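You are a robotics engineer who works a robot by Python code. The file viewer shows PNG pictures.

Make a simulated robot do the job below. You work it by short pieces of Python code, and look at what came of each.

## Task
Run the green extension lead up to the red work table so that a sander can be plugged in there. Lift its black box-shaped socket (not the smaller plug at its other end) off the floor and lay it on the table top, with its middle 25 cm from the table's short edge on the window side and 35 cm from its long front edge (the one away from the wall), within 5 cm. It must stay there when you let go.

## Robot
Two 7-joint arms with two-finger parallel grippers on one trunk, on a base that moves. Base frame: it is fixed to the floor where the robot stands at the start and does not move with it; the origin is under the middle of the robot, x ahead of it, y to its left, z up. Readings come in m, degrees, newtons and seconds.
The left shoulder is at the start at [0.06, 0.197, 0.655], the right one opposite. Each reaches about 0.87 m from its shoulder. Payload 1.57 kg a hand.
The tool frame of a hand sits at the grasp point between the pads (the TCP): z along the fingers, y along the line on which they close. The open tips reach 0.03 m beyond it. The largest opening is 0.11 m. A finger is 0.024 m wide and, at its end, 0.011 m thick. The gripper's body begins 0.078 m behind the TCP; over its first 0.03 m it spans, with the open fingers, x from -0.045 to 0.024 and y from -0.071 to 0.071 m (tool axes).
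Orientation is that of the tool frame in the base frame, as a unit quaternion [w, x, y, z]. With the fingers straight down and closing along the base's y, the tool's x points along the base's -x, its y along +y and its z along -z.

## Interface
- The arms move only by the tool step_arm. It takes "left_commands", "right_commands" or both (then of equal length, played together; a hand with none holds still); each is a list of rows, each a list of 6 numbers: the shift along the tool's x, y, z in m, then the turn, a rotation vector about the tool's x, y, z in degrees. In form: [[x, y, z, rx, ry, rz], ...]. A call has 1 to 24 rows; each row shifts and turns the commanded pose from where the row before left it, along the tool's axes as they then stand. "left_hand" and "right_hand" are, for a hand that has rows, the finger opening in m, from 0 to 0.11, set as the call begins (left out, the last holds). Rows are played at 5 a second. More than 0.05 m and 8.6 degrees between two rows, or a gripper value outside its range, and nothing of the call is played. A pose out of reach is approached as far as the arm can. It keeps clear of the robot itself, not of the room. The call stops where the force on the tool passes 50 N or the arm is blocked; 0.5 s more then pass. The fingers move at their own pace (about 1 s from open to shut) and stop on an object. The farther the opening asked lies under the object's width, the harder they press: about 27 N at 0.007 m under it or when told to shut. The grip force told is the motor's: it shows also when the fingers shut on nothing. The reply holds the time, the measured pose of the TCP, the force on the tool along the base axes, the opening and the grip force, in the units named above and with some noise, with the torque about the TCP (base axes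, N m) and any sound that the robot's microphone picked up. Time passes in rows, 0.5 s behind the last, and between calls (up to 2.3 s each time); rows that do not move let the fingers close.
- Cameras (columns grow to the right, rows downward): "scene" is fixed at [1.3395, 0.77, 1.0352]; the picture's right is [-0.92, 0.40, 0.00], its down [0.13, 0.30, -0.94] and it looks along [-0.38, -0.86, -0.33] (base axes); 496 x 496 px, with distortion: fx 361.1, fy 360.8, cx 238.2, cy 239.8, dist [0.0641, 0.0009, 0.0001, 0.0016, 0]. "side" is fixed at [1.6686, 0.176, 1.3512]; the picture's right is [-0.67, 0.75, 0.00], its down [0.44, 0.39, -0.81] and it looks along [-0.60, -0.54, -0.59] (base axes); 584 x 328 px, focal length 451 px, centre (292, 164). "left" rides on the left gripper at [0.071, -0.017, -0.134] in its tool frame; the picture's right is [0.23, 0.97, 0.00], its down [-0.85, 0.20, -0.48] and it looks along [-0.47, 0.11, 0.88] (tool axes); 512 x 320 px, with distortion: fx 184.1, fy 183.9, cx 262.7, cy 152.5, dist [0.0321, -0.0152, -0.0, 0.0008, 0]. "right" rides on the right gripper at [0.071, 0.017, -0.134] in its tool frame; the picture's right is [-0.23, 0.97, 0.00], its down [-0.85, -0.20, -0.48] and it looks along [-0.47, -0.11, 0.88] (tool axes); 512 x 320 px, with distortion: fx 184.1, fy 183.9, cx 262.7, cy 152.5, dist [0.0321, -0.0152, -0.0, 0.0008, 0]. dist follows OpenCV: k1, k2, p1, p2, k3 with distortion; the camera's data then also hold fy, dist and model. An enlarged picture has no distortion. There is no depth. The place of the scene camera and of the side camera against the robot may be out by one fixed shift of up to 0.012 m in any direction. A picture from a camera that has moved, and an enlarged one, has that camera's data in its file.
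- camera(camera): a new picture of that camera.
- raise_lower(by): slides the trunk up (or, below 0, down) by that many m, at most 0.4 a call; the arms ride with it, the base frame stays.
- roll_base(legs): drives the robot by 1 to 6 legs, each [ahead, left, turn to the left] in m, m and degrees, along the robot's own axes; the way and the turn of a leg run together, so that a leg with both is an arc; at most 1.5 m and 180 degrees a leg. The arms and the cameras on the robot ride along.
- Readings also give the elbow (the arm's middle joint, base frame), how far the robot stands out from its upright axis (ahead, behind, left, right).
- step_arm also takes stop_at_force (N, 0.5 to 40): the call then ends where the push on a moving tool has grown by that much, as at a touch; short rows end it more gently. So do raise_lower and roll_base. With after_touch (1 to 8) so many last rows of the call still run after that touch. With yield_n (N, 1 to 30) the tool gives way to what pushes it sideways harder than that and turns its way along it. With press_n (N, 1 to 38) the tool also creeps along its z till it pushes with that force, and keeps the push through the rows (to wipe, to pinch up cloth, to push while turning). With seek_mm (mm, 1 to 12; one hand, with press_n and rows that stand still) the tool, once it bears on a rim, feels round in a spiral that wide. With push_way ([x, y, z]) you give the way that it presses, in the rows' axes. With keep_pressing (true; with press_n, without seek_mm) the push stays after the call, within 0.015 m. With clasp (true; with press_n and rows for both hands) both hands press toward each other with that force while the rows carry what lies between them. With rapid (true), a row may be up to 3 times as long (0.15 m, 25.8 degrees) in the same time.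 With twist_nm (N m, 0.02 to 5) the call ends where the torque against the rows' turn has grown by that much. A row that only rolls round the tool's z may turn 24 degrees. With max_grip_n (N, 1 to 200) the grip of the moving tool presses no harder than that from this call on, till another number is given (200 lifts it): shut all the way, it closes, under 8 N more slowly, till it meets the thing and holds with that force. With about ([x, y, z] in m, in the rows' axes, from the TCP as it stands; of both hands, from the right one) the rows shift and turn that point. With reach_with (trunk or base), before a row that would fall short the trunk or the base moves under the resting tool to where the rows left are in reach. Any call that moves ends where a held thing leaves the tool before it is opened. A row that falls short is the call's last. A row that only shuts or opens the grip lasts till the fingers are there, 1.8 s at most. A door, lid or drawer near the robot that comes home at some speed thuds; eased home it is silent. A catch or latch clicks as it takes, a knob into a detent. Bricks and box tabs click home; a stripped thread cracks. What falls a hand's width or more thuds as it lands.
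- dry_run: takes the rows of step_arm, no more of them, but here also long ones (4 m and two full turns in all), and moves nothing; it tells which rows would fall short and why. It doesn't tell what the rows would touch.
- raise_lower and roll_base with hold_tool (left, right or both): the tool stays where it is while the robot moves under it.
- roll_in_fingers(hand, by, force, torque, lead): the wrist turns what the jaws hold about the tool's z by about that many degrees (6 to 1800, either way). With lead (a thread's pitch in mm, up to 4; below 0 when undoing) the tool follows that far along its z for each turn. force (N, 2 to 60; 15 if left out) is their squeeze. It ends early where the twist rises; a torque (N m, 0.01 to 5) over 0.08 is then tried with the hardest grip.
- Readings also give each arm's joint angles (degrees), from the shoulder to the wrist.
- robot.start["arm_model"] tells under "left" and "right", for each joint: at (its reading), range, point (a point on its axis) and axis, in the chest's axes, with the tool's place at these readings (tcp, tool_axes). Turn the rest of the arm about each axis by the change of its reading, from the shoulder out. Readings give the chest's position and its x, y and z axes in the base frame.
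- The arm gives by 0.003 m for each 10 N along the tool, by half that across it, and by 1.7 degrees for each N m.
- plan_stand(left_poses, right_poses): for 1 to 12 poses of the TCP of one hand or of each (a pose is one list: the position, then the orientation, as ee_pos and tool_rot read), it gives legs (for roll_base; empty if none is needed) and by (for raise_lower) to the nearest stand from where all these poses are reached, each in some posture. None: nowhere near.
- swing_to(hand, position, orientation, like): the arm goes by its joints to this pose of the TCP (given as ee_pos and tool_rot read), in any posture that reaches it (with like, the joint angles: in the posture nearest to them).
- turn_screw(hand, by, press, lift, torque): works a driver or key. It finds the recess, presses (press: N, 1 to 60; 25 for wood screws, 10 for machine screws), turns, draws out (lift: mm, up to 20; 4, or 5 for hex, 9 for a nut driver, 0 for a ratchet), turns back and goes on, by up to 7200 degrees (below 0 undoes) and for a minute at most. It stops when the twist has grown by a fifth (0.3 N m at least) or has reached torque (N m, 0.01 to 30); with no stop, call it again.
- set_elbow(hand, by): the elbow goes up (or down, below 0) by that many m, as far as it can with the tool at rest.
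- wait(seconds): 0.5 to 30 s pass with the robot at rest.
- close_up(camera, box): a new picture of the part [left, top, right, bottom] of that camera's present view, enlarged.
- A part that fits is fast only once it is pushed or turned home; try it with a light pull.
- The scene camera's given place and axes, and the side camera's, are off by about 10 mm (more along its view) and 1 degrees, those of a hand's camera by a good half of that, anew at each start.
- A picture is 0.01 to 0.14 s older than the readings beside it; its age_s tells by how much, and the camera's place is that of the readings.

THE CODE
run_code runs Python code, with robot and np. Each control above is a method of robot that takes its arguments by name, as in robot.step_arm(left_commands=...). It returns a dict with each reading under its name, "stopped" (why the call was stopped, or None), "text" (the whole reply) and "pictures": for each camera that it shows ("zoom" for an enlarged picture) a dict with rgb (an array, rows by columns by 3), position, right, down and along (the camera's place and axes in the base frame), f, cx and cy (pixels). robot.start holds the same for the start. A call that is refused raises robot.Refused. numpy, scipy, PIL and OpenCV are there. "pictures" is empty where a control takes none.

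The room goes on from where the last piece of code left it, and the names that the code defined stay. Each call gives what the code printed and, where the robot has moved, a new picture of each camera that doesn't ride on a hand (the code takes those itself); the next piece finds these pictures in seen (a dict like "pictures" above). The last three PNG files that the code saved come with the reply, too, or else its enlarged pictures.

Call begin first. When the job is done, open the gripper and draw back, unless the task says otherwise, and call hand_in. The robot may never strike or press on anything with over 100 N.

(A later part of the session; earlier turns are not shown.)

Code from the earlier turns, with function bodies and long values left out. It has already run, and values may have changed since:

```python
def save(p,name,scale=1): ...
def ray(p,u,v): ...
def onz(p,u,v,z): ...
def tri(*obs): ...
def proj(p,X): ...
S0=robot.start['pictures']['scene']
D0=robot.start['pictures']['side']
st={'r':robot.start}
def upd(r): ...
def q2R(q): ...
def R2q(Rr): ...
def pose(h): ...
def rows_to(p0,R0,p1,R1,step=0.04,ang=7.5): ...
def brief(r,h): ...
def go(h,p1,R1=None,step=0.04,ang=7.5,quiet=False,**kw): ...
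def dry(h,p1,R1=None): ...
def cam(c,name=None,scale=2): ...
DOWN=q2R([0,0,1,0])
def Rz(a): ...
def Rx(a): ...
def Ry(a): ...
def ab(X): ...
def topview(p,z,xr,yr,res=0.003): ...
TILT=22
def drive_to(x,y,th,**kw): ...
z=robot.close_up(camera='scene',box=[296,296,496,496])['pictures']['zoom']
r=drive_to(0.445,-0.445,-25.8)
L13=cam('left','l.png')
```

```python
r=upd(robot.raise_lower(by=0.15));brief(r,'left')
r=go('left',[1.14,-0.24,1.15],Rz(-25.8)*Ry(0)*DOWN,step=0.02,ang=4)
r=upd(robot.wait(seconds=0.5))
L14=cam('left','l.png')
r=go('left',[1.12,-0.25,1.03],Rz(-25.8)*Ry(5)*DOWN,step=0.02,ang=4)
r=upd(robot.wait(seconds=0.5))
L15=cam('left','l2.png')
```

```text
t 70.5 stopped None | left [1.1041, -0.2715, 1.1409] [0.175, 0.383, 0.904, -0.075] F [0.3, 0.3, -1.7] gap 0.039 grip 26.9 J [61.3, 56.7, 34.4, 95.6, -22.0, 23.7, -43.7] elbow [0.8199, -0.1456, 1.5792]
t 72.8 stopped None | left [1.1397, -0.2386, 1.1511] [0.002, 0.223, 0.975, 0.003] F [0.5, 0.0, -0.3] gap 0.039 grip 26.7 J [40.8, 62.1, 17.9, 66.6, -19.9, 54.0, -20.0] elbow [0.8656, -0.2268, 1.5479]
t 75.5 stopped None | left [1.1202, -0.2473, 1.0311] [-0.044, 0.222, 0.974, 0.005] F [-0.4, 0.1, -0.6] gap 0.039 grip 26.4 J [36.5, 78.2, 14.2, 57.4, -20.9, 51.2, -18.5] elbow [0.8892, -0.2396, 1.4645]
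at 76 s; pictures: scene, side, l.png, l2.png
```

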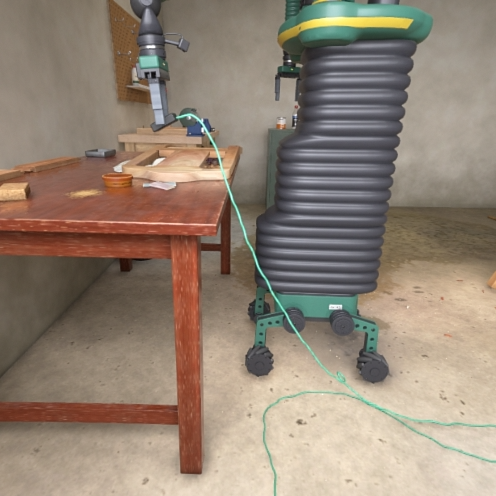

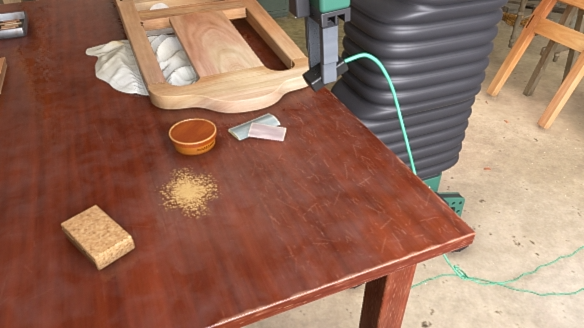

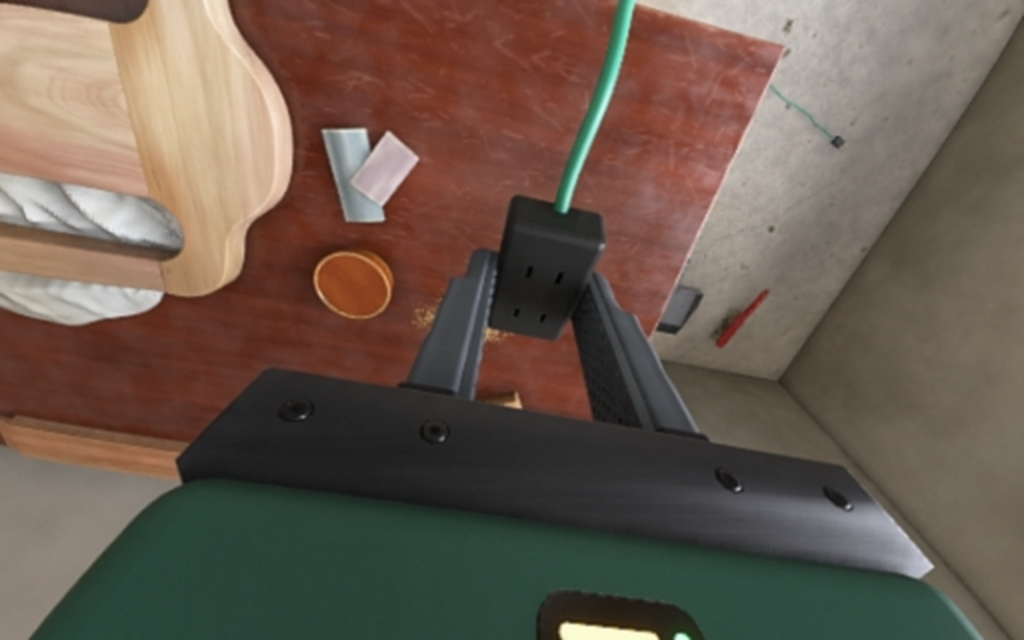

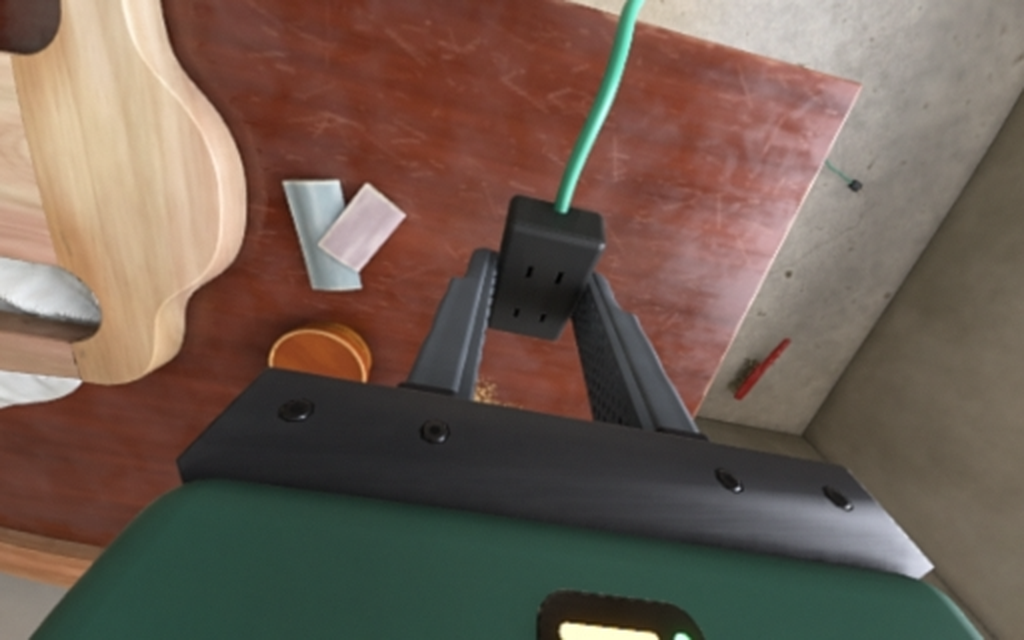

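```python
h=lambda p,u,v:(p,u/2,v/2)
print('corner',tri(h(L14,784.5,46),h(L15,861,84)),tri(h(L14,784.5,46),h(L15,861,84),(D0,475,233),(S0,216.5,225)))
print('paper',tri(h(L14,321,129),h(L15,283,181),h(L13,326,170)),tri(h(L14,419,159),h(L15,406,214),h(L13,451,164)),tri(h(L14,384,220),h(L15,361,288),h(L13,440,247)))
for z in (0.79,0.80):
  for n,p,pts in (('14',L14,[(784.5,46),(636,4),(655,332)]),('15',L15,[(861,84),(563,0),(694,416)]),('13',L13,[(1023,52),(733,445)])):
    P=[onz(p,u/2,v/2,z) for u,v in pts]
    print(z,n,P,[np.degrees(np.arctan2(*(Q-P[0])[1::-1])) for Q in P[1:]])
```

```text
corner (array([1.0778, 0.0516, 0.8128]), [0.0007192931734804804, 0.0007192931734810367]) (array([1.0758, 0.05  , 0.813 ]), [0.0019595799438836374, 0.0029224204914627136, 0.010873590821662733, 0.009931424168582526])
paper (array([ 1.0435, -0.4556,  0.8135]), [0.0016221462622846748, 0.0006691415629757002, 0.0009536216385836344]) (array([ 1.0964, -0.3589,  0.8107]), [0.0008232049197139172, 0.000720868500477138, 0.00030723393844349166]) (array([ 1.1558, -0.427 ,  0.8162]), [0.0010581187198330753, 0.0007927450397188156, 0.0002724019455109498])
0.79 14 [array([1.0777, 0.0651, 0.79  ]), array([ 1.0051, -0.0901,  0.79  ]), array([ 1.4235, -0.0916,  0.79  ])] [np.float64(-115.07171444393427), np.float64(-24.376126650181515)]
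0.79 15 [array([1.0798, 0.0698, 0.79  ]), array([ 0.9627, -0.1793,  0.79  ]), array([ 1.4263, -0.0893,  0.79  ])] [np.float64(-115.16259745633477), np.float64(-24.657569422301897)]
0.79 13 [array([1.2363, 0.0041, 0.79  ]), array([ 1.8623, -0.2895,  0.79  ])] [np.float64(-25.127681796565927)]
0.8 14 [array([1.0774, 0.0592, 0.8   ]), array([ 1.0063, -0.0928,  0.8   ]), array([ 1.4163, -0.0943,  0.8   ])] [np.float64(-115.07171444393421), np.float64(-24.376126650181515)]
0.8 15 [array([1.0792, 0.0618, 0.8   ]), array([ 0.9653, -0.1808,  0.8   ]), array([ 1.4167, -0.0932,  0.8   ])] [np.float64(-115.1625974563348), np.float64(-24.657569422301904)]
0.8 13 [array([ 1.2288, -0.0027,  0.8   ]), array([ 1.834 , -0.2865,  0.8   ])] [np.float64(-25.127681796565927)]
at 76 s; pictures: none, as the robot has not moved
```

```python
C=np.array([1.0778,0.0525]);TH=-24.9
eb=Rz(TH).apply([1,0,0])[:2];ea=Rz(TH).apply([0,-1,0])[:2]
ZT=0.811
def W(a,b,z): return np.array([*(C+a*ea+b*eb),z])
RP=Rz(TH)*Ry(-TILT)*DOWN
print(W(0.25,0.35,ZT))
dry('left',W(0.245,0.34,1.12),RP)
r=go('left',W(0.245,0.34,1.12),RP,step=0.015,ang=3)
L16=cam('left','l.png')
r=upd(robot.raise_lower(by=-0.2));brief(r,'left');print(r['chest position'])
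L17=cam('left','l2.png')
```

```text
[ 1.29   -0.3216  0.811 ]
every row is in reach
t 79.6 stopped None | left [1.2844, -0.3143, 1.1204] [0.184, 0.214, 0.959, -0.041] F [0.4, 0.0, -1.6] gap 0.039 grip 26.9 J [30.6, 89.9, 23.5, 17.4, -14.4, 54.2, -27.0] elbow [0.8918, -0.2777, 1.4035]
t 82.7 stopped None | left [1.2833, -0.3151, 0.9222] [0.185, 0.213, 0.959, -0.039] F [-0.7, -0.6, -1.5] gap 0.039 grip 26.9 J [31.0, 88.5, 22.6, 20.5, -13.8, 52.5, -26.6] elbow [0.895, -0.2757, 1.2099]
[0.4447, -0.4406, 1.2345]
at 83 s; pictures: scene, side, l.png, l2.png
```

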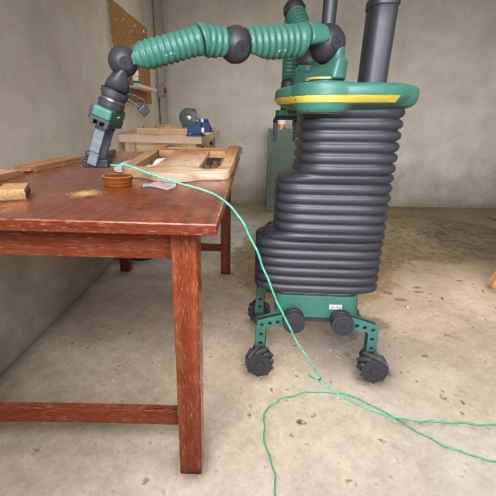

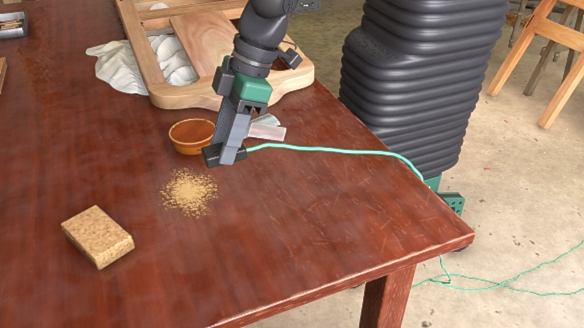

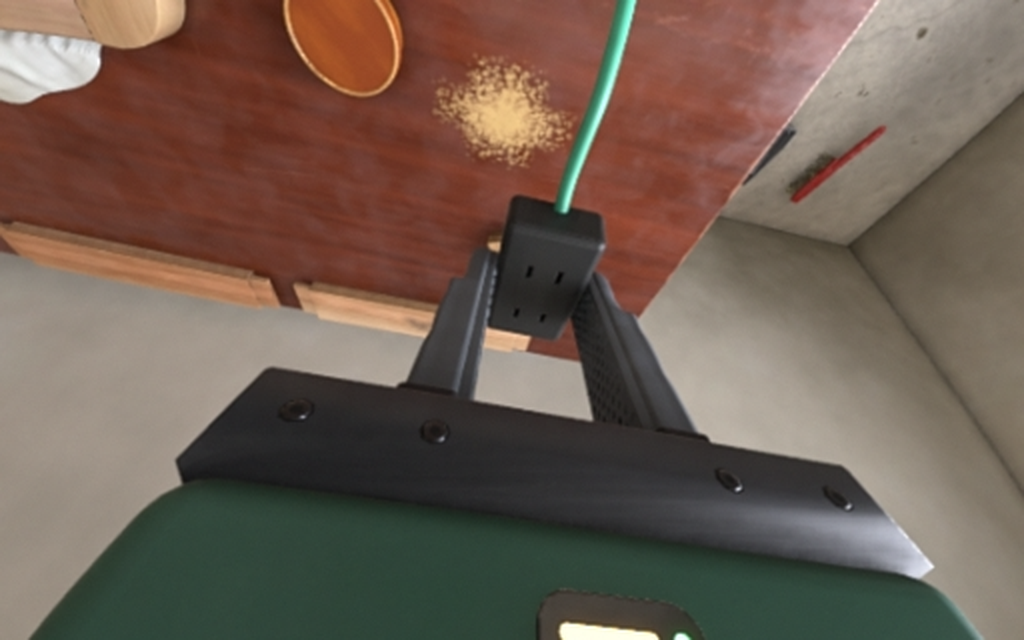

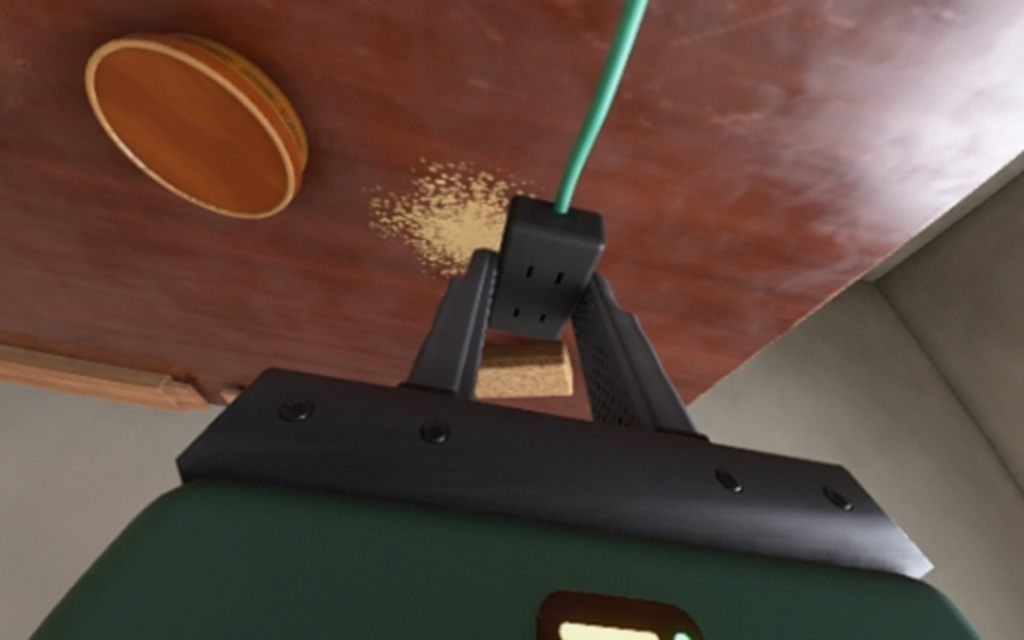

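```python
for n,uv in dict(c=(505,110),n=(490,57),r=(570,120),nr=(545,78)).items(): print(n,ab(onz(L16,uv[0]/2,uv[1]/2,ZT)))
print('short edge',ab(onz(L16,880/2,0,ZT)),ab(onz(L16,640/2,316/2,ZT)),ab(onz(L17,1023/2,151/2,ZT)),ab(onz(L17,692/2,404/2,ZT)))
r=upd(robot.raise_lower(by=-0.05));brief(r,'left')
r=go('left',W(0.243,0.338,0.862),RP,step=0.005)
r=go('left',W(0.243,0.338,0.838),RP,step=0.002,stop_at_force=4)
r=upd(robot.wait(seconds=1));brief(r,'left')
L18=cam('left','l.png')
z=robot.close_up(camera='scene',box=[60,150,150,240])['pictures']['zoom'];save(z,'z.png',2)
```

```text
c [0.2828 0.4007]
n [0.305  0.3567]
r [0.2132 0.3938]
nr [0.2491 0.3616]
short edge [-0.0017  0.2426] [0.0003 0.676 ] [0.0021 0.2688] [-0.0004  0.5906]
t 84.3 stopped None | left [1.2839, -0.3157, 0.8709] [0.185, 0.213, 0.959, -0.039] F [-0.4, -0.2, -0.4] gap 0.039 grip 26.3 J [31.2, 88.9, 24.3, 20.0, -15.7, 52.8, -26.3] elbow [0.8933, -0.2745, 1.156]
t 85.8 stopped None | left [1.2808, -0.3082, 0.861] [0.185, 0.213, 0.959, -0.038] F [0.5, -0.7, -0.2] gap 0.039 grip 27.4 J [32.4, 88.3, 24.2, 23.4, -15.8, 50.4, -26.6] elbow [0.8936, -0.2673, 1.1626]
t 88.8 stopped None | left [1.2786, -0.3109, 0.8402] [0.187, 0.211, 0.958, -0.043] F [-0.1, -0.3, -0.7] gap 0.039 grip 26.7 J [31.6, 93.5, 27.2, 16.5, -17.7, 51.8, -28.0] elbow [0.8908, -0.2747, 1.1323]
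t 89.8 stopped None | left [1.2785, -0.3108, 0.8405] [0.188, 0.211, 0.958, -0.044] F [0.0, -0.3, -1.4] gap 0.039 grip 26.8 J [31.6, 93.5, 27.2, 16.5, -17.7, 51.8, -28.0] elbow [0.8908, -0.2747, 1.1323]
at 90 s; pictures: scene, side, l.png, z.png
```

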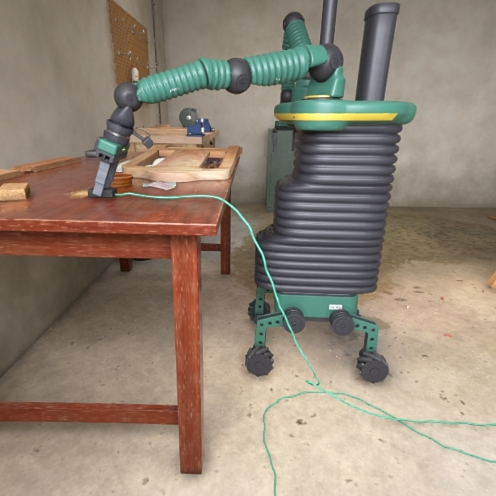

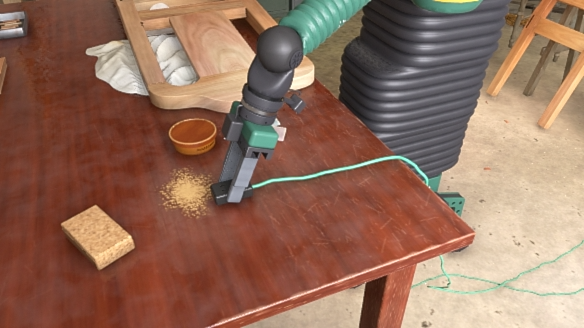

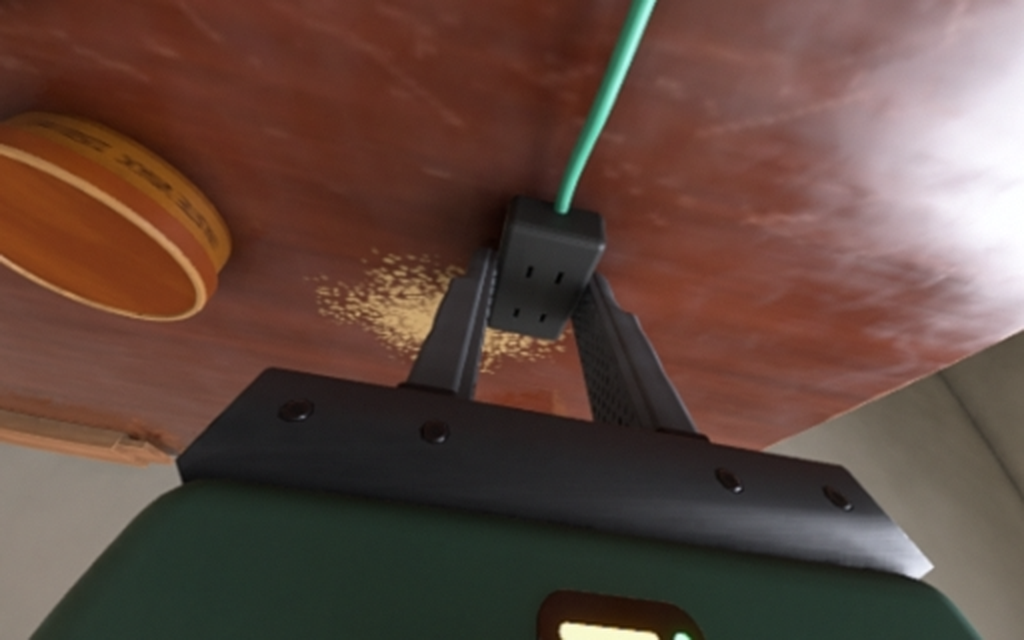

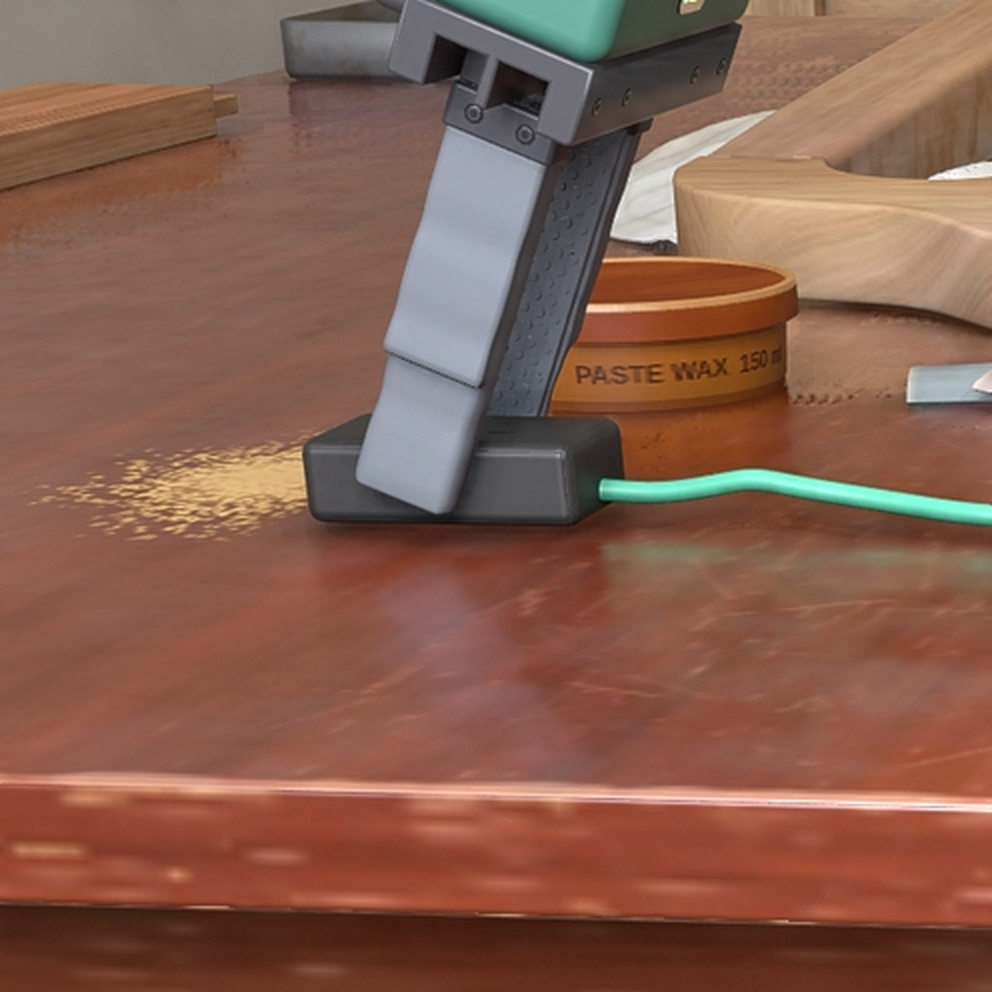

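```python
r=upd(robot.raise_lower(by=-0.012,stop_at_force=3));brief(r,'left')
r=upd(robot.wait(seconds=1));brief(r,'left');print(ab(r['left_ee_pos']))
L18=cam('left','l.png')
z=robot.close_up(camera='scene',box=[60,150,150,240])['pictures']['zoom'];save(z,'z.png',2)
```

```text
t 90.9 stopped the force on the tool changed by as much as was asked; the commanded pose is now the measured one | left [1.2804, -0.31, 0.8361] [0.188, 0.211, 0.958, -0.043] F [-1.0, -0.8, -0.5] gap 0.039 grip 26.9 J [30.8, 93.3, 23.6, 15.5, -13.5, 52.5, -28.6] elbow [0.8922, -0.2776, 1.1238]
t 92.0 stopped None | left [1.28, -0.3098, 0.8361] [0.188, 0.211, 0.958, -0.043] F [-1.0, 0.3, -1.1] gap 0.039 grip 26.8 J [30.8, 93.3, 23.6, 15.5, -13.6, 52.5, -28.6] elbow [0.8913, -0.2787, 1.1266]
[0.2435 0.3359]
at 92 s; pictures: scene, side, l.png, z.png
```

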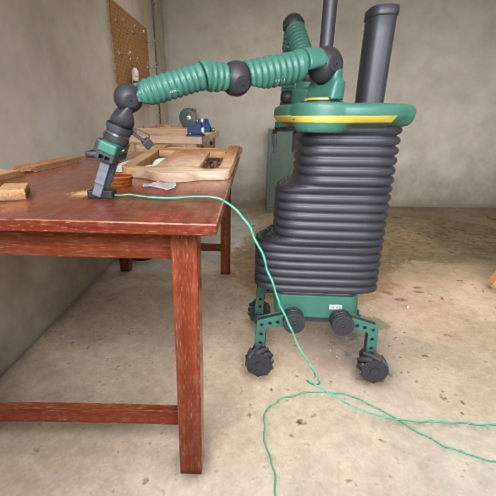

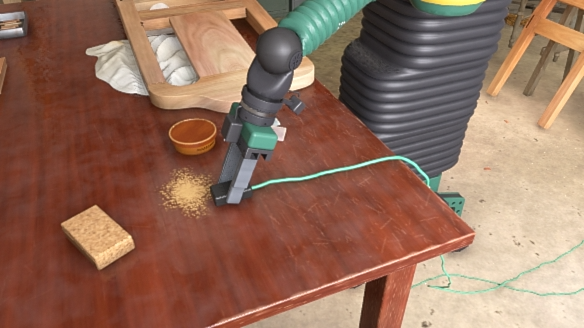

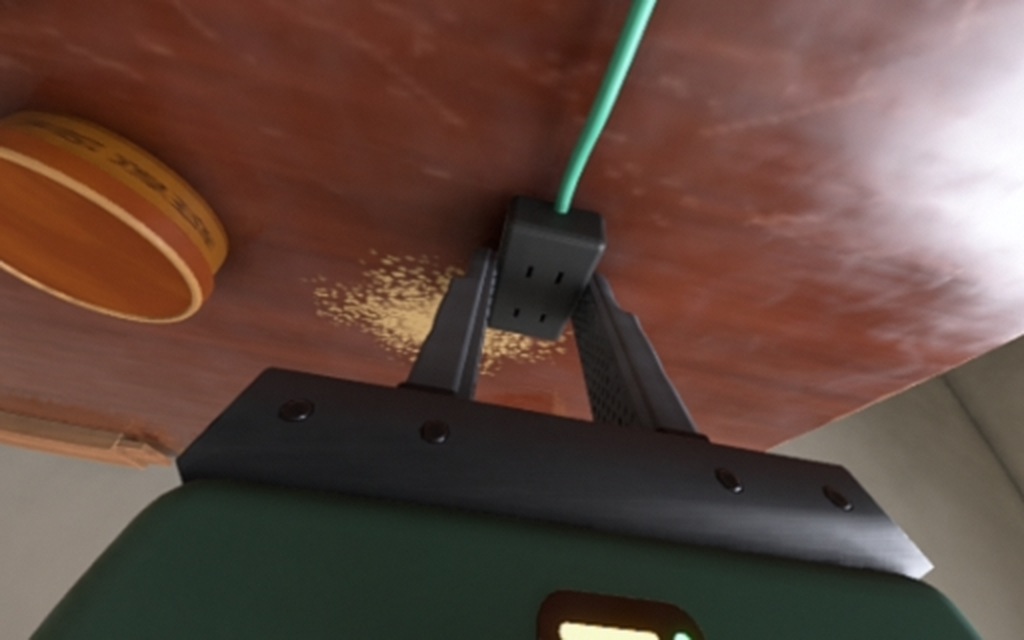

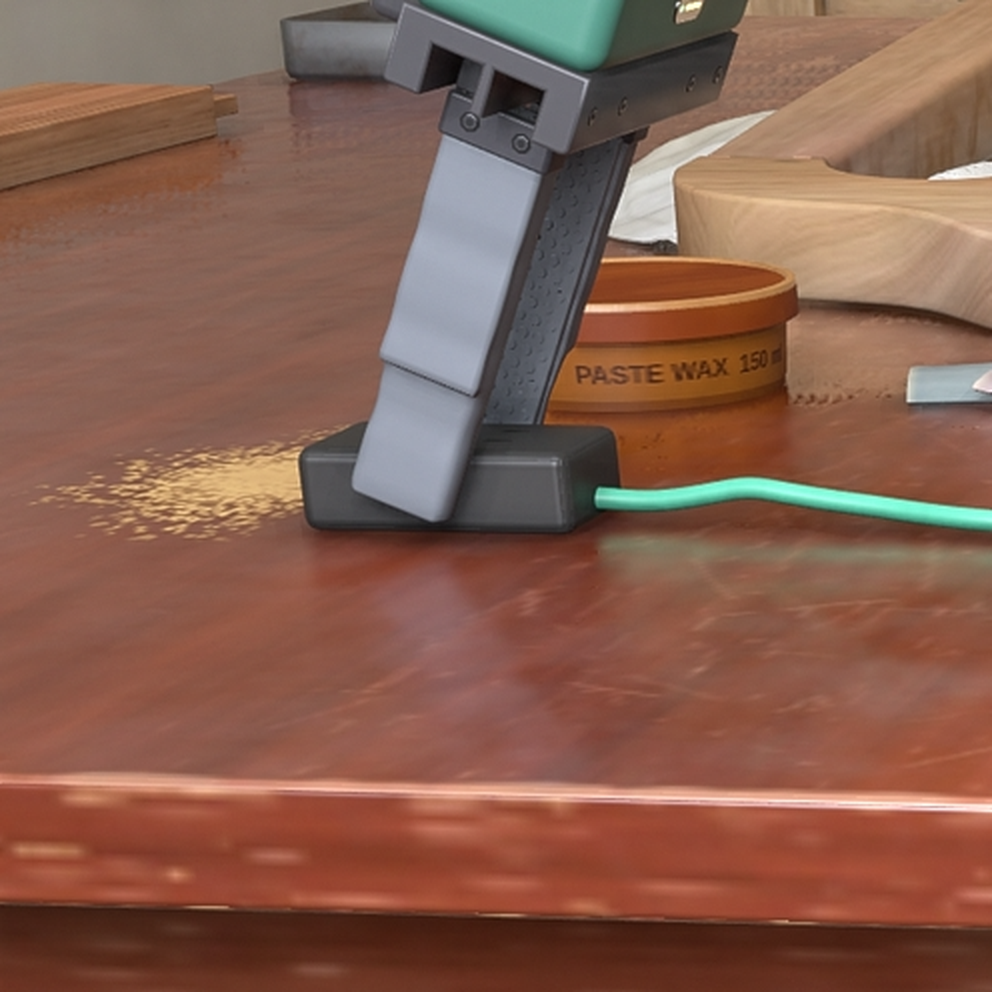

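```python
p,Rc=pose('left')
r=go('left',p+[0,0,-0.002],Rc,step=0.001,stop_at_force=4)
r=upd(robot.wait(seconds=0.6));brief(r,'left')
r=upd(robot.step_arm(left_commands=[[0]*6]*5,left_hand=0.047));brief(r,'left')
L19=cam('left','l.png')
r=upd(robot.wait(seconds=3));brief(r,'left')
L20=cam('left','l2.png')
z=robot.close_up(camera='scene',box=[60,150,150,240])['pictures']['zoom'];save(z,'z.png',2)
```

```text
t 92.9 stopped None | left [1.2802, -0.3106, 0.8366] [0.188, 0.213, 0.958, -0.043] F [0.6, 0.5, 3.2] gap 0.039 grip 27.1 J [30.8, 92.0, 19.8, 17.8, -9.6, 51.1, -29.1] elbow [0.8902, -0.2742, 1.1319]
t 93.5 stopped None | left [1.2801, -0.3106, 0.8366] [0.188, 0.213, 0.958, -0.043] F [-0.5, 0.4, 3.0] gap 0.039 grip 26.7 J [30.8, 92.0, 19.8, 17.8, -9.6, 51.1, -29.1] elbow [0.8902, -0.2742, 1.1319]
t 94.8 stopped None | left [1.2788, -0.3116, 0.8336] [0.188, 0.213, 0.958, -0.043] F [0.1, 0.4, -1.4] gap 0.0468 grip 0.6 J [31.3, 93.2, 25.0, 16.9, -15.4, 51.4, -28.2] elbow [0.8911, -0.2715, 1.1277]
t 98.0 stopped None | left [1.2788, -0.3116, 0.8336] [0.188, 0.213, 0.958, -0.043] F [-0.1, 0.5, 0.1] gap 0.0468 grip 0.1 J [31.3, 93.2, 25.0, 16.9, -15.4, 51.4, -28.2] elbow [0.8911, -0.2715, 1.1277]
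at 98 s; pictures: scene, side, l.png, l2.png, z.png
```

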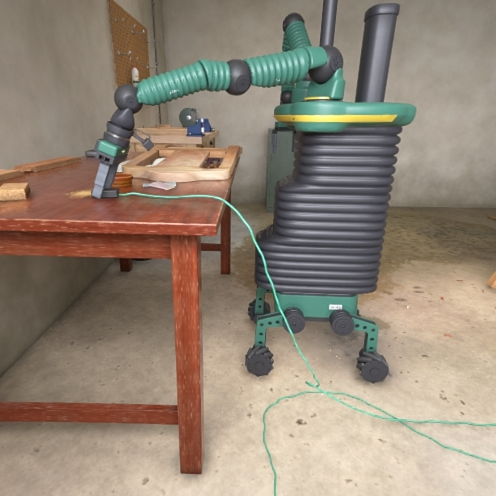

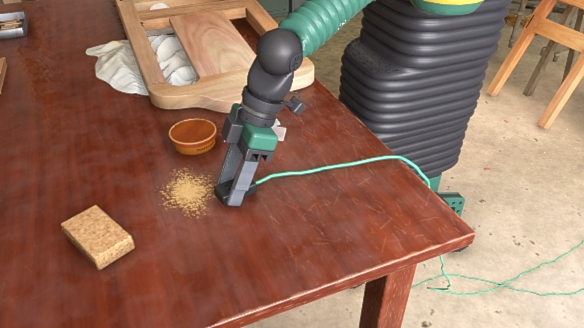

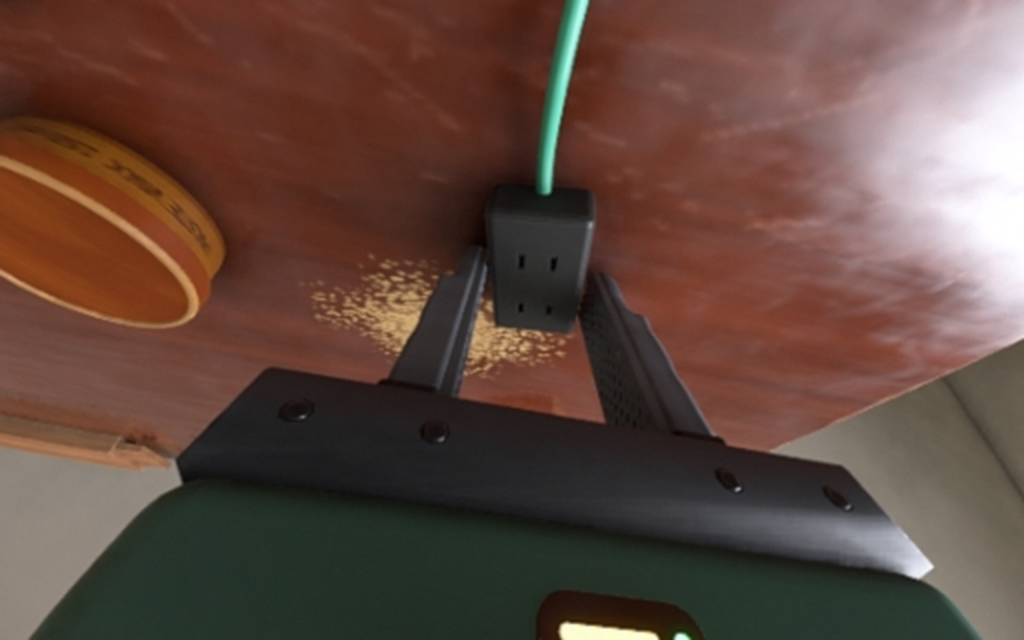

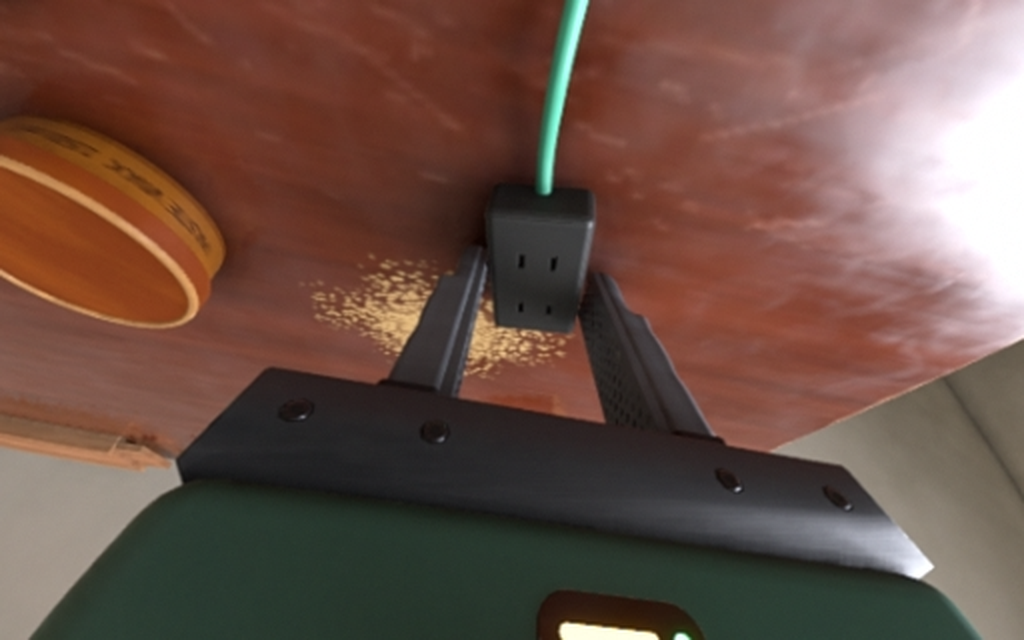

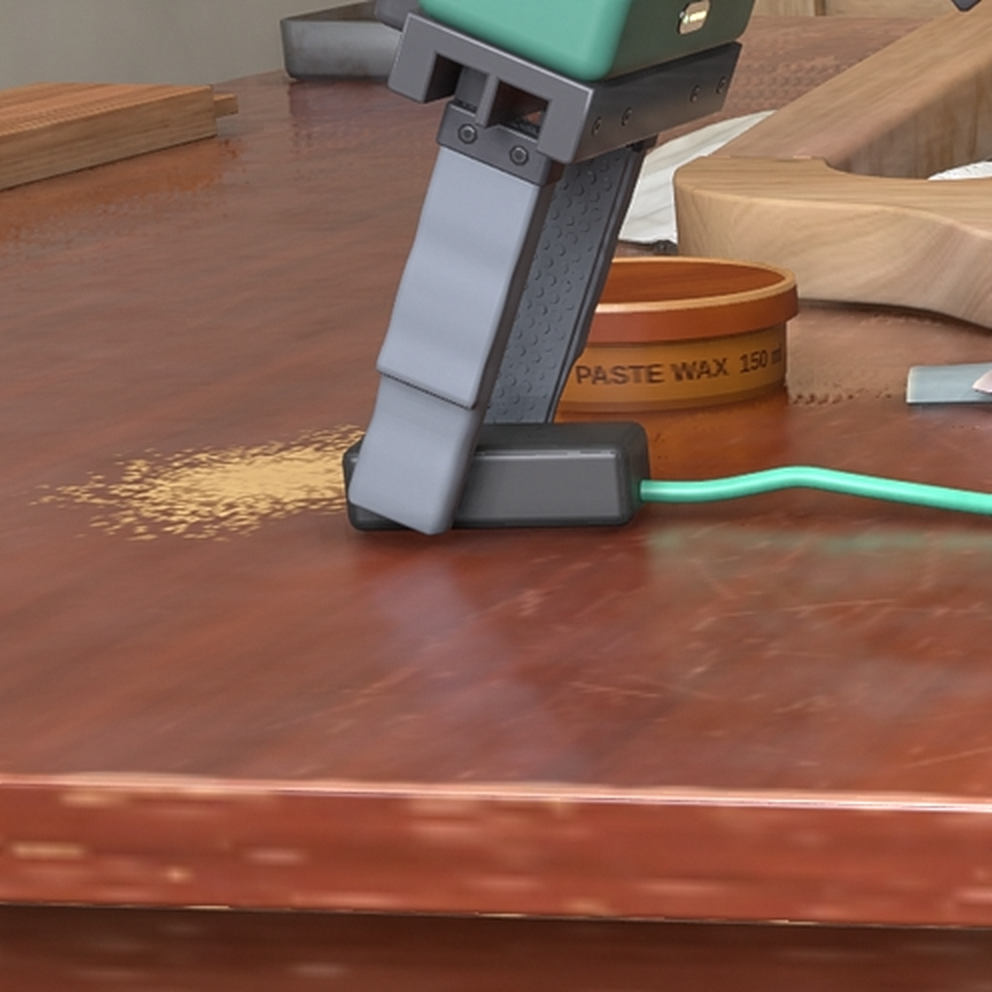

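```python
r=upd(robot.step_arm(left_commands=[[0]*6]*5,left_hand=0.075));brief(r,'left')
L21=cam('left','l.png')
r=upd(robot.wait(seconds=4));brief(r,'left')
L22=cam('left','l2.png')
z=robot.close_up(camera='scene',box=[60,120,260,320])['pictures']['zoom'];save(z,'z.png',2)
```

```text
t 100.0 stopped None | left [1.2792, -0.3117, 0.8339] [0.188, 0.213, 0.958, -0.042] F [0.3, -1.1, 0.5] gap 0.075 grip 0.2 J [31.0, 93.7, 25.0, 15.6, -15.4, 52.0, -28.3] elbow [0.89, -0.2801, 1.1271]
t 104.6 stopped None | left [1.2792, -0.3117, 0.8339] [0.188, 0.213, 0.958, -0.042] F [-0.5, 0.6, -0.3] gap 0.075 grip 0.1 J [31.0, 93.7, 25.0, 15.6, -15.4, 52.0, -28.3] elbow [0.89, -0.2801, 1.1271]
at 105 s; pictures: scene, side, l.png, l2.png, z.png
```

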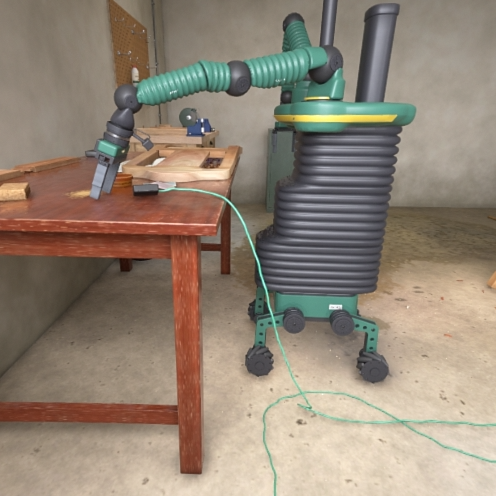

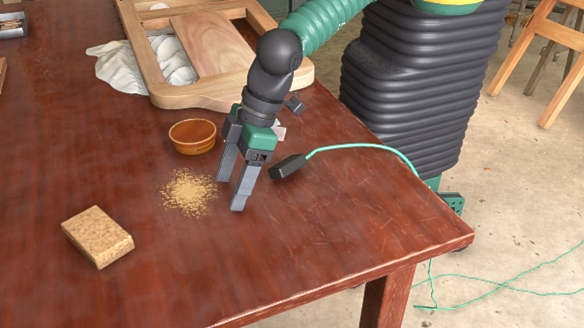

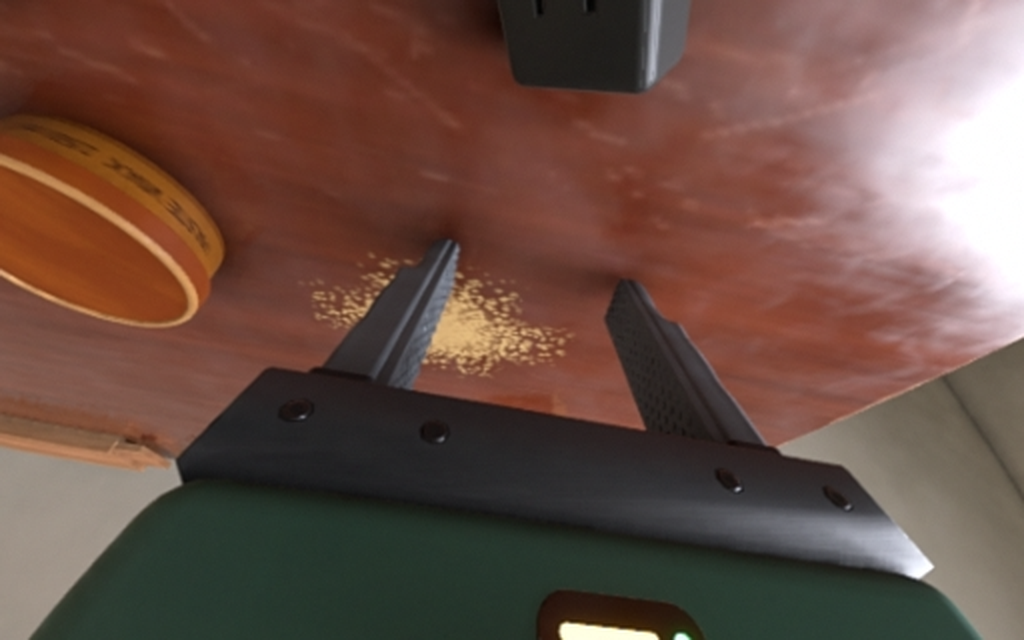

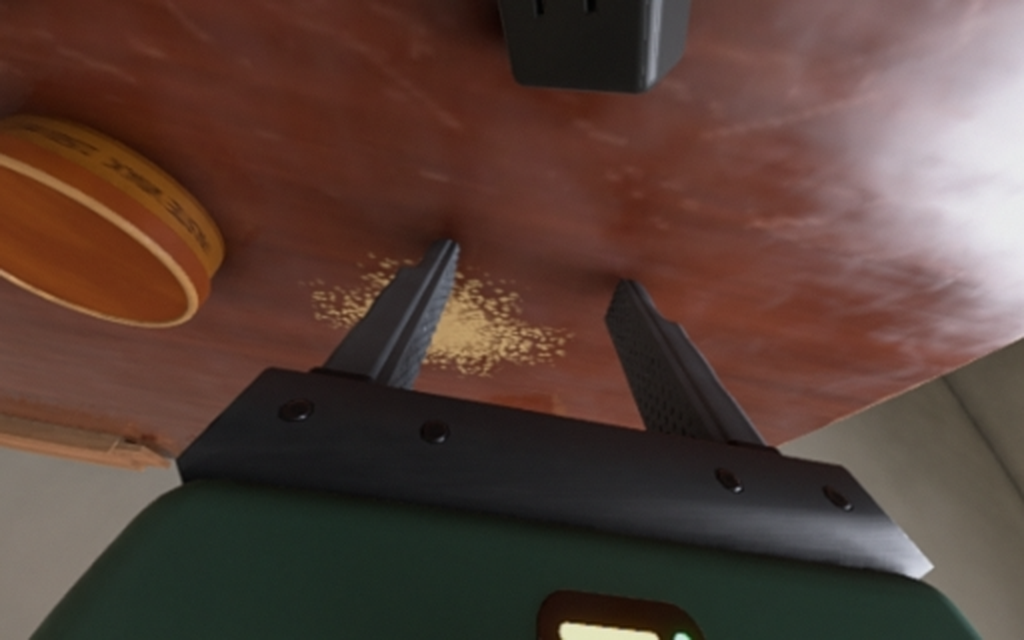

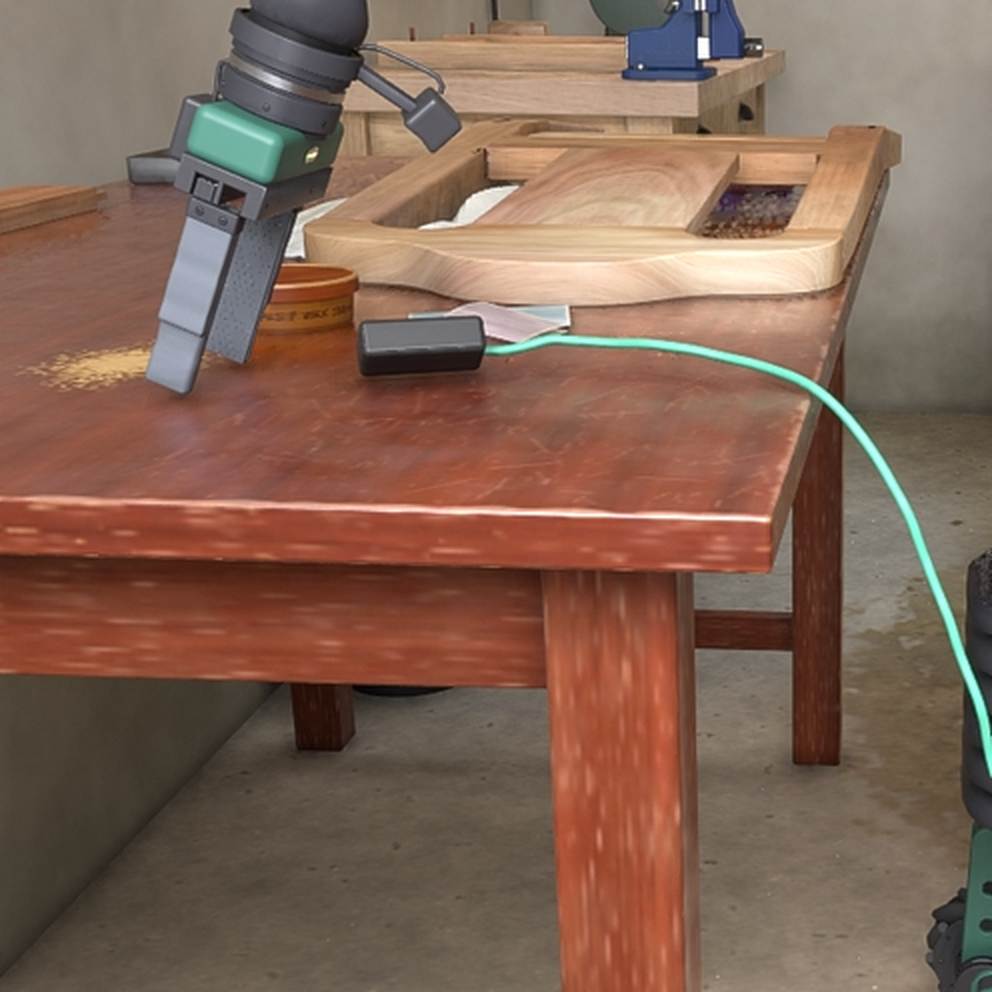

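```python
p,Rc=pose('left')
r=go('left',p+[0,0,0.05],RP,step=0.015)
r=go('left',W(0.25,0.24,0.93),RP,step=0.02)
L23=cam('left','l.png')
Zs=robot.close_up(camera='side',box=[250,110,450,222])['pictures']['zoom'];save(Zs,'z.png',2)
Zc=robot.close_up(camera='scene',box=[240,280,496,496])['pictures']['zoom'];save(Zc,'z2.png',2)
```

```text
t 105.9 stopped None | left [1.2807, -0.3105, 0.885] [0.188, 0.213, 0.958, -0.042] F [-0.3, -0.1, 0.3] gap 0.075 grip 0.1 J [33.3, 81.6, 21.4, 31.1, -12.4, 48.9, -26.0] elbow [0.8946, -0.2638, 1.1882]
t 107.7 stopped None | left [1.1908, -0.2757, 0.9285] [0.185, 0.206, 0.96, -0.043] F [0.2, -0.3, 0.3] gap 0.075 grip 0.0 J [46.2, 55.8, 23.5, 78.3, -13.6, 30.2, -23.3] elbow [0.8471, -0.2069, 1.3252]
at 108 s; pictures: scene, side, l.png, z.png, z2.png
```

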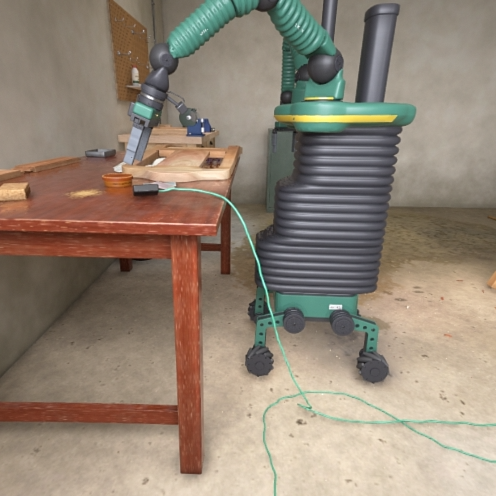

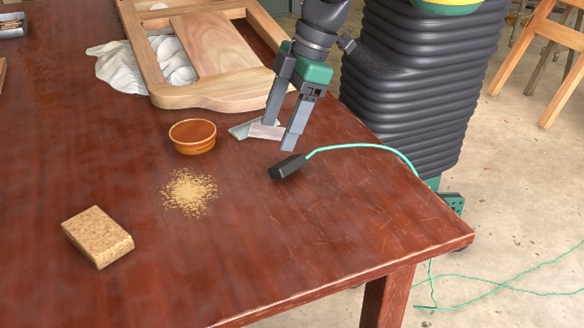

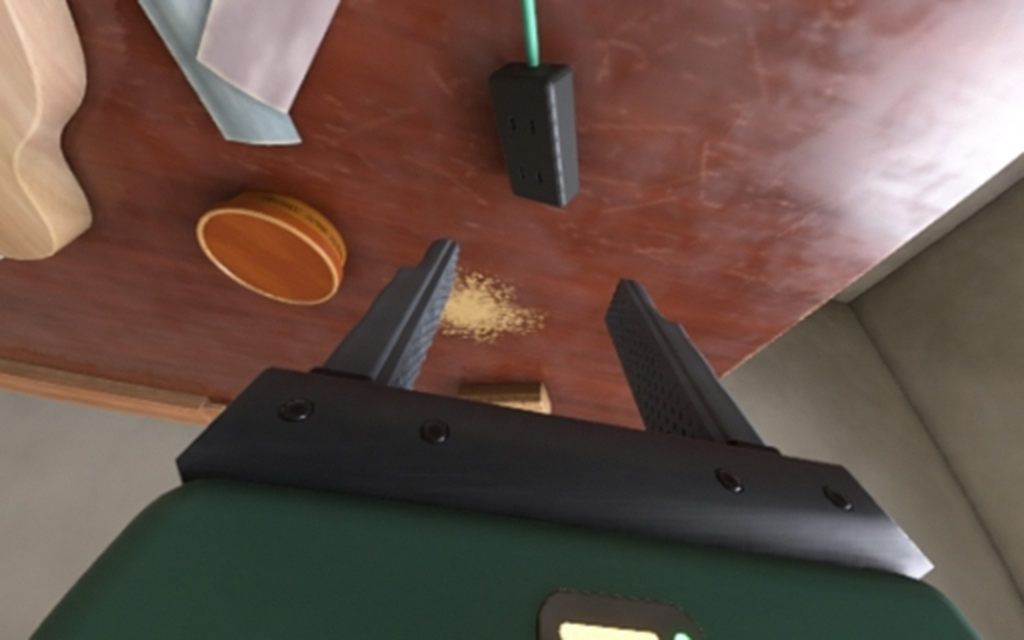

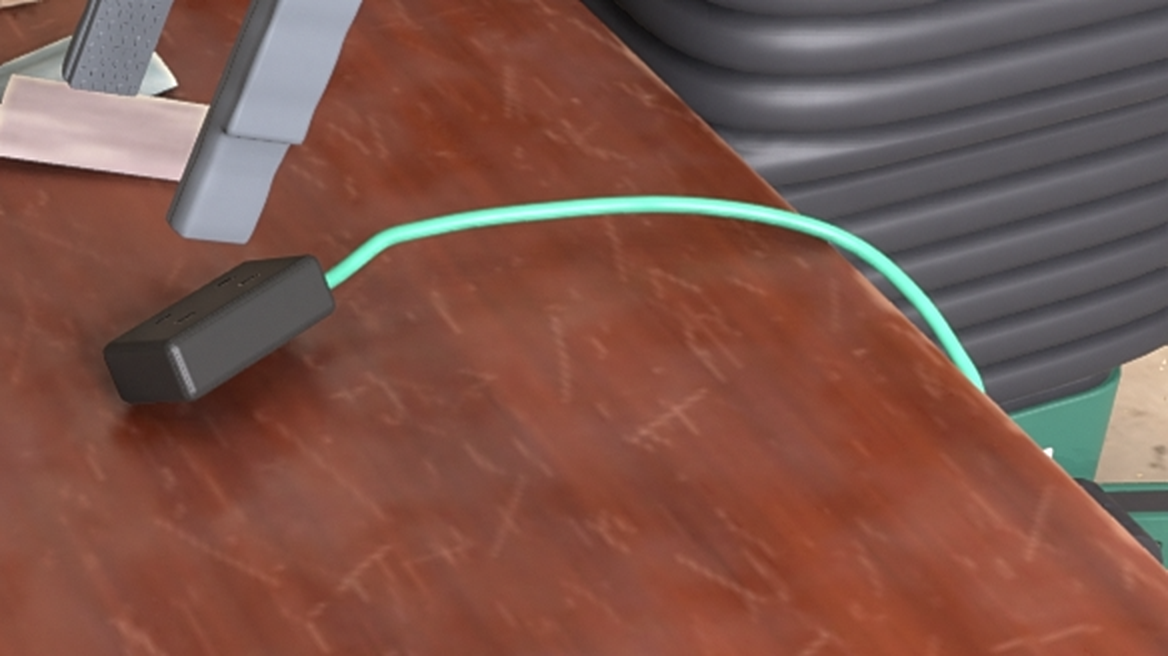

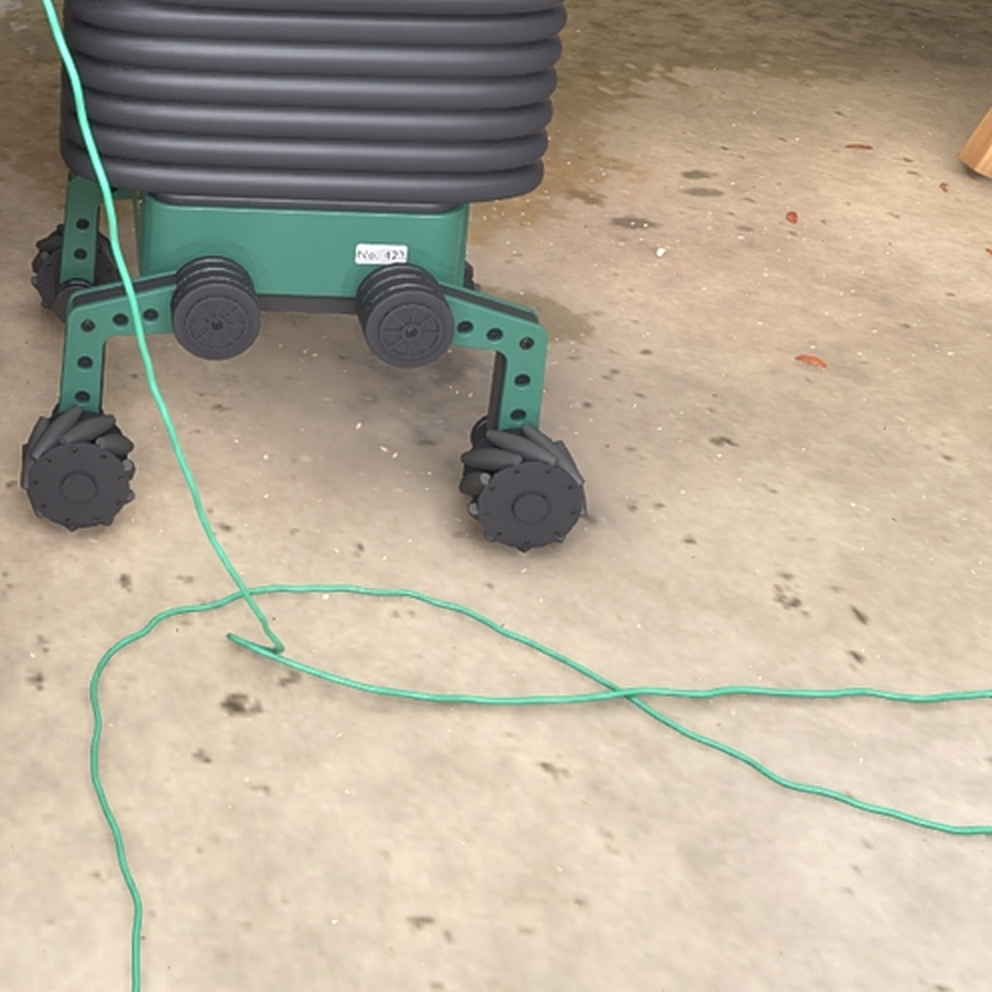

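```python
def zoom_at(c,p,X,w,name):
    u,v=proj(p,X);H,Wd=p['rgb'].shape[:2];hh=w*H/Wd
    l=int(np.clip(u-w/2,0,Wd-w));t=int(np.clip(v-hh/2,0,H-hh))
    z=robot.close_up(camera=c,box=[l,t,int(l+w),int(t+hh)])['pictures']['zoom'];save(z,name,2);return z
Xs=onz(L23,535/2,140/2,0.825);print(Xs,ab(Xs))
Za=zoom_at('left',L23,Xs,160,'z.png')
r=go('left',W(0.31,0.20,0.91),Rz(-8)*Rx(20)*Ry(-15)*DOWN,step=0.015,ang=4)
r=upd(robot.wait(seconds=0.5))
L24=cam('left','l.png')
Zb=zoom_at('left',L24,Xs,160,'z2.png')
```

```text
[ 1.1693 -0.2771  0.825 ] [0.2604 0.2218]
t 110.2 stopped None | left [1.1271, -0.3145, 0.9098] [0.142, 0.092, 0.972, 0.165] F [-0.4, 0.4, -0.6] gap 0.075 grip 0.2 J [3.8, 50.4, -15.0, 92.4, -22.1, 26.0, 21.9] elbow [0.8258, -0.3783, 1.3505]
at 111 s; pictures: scene, side, z.png, l.png, z2.png
```

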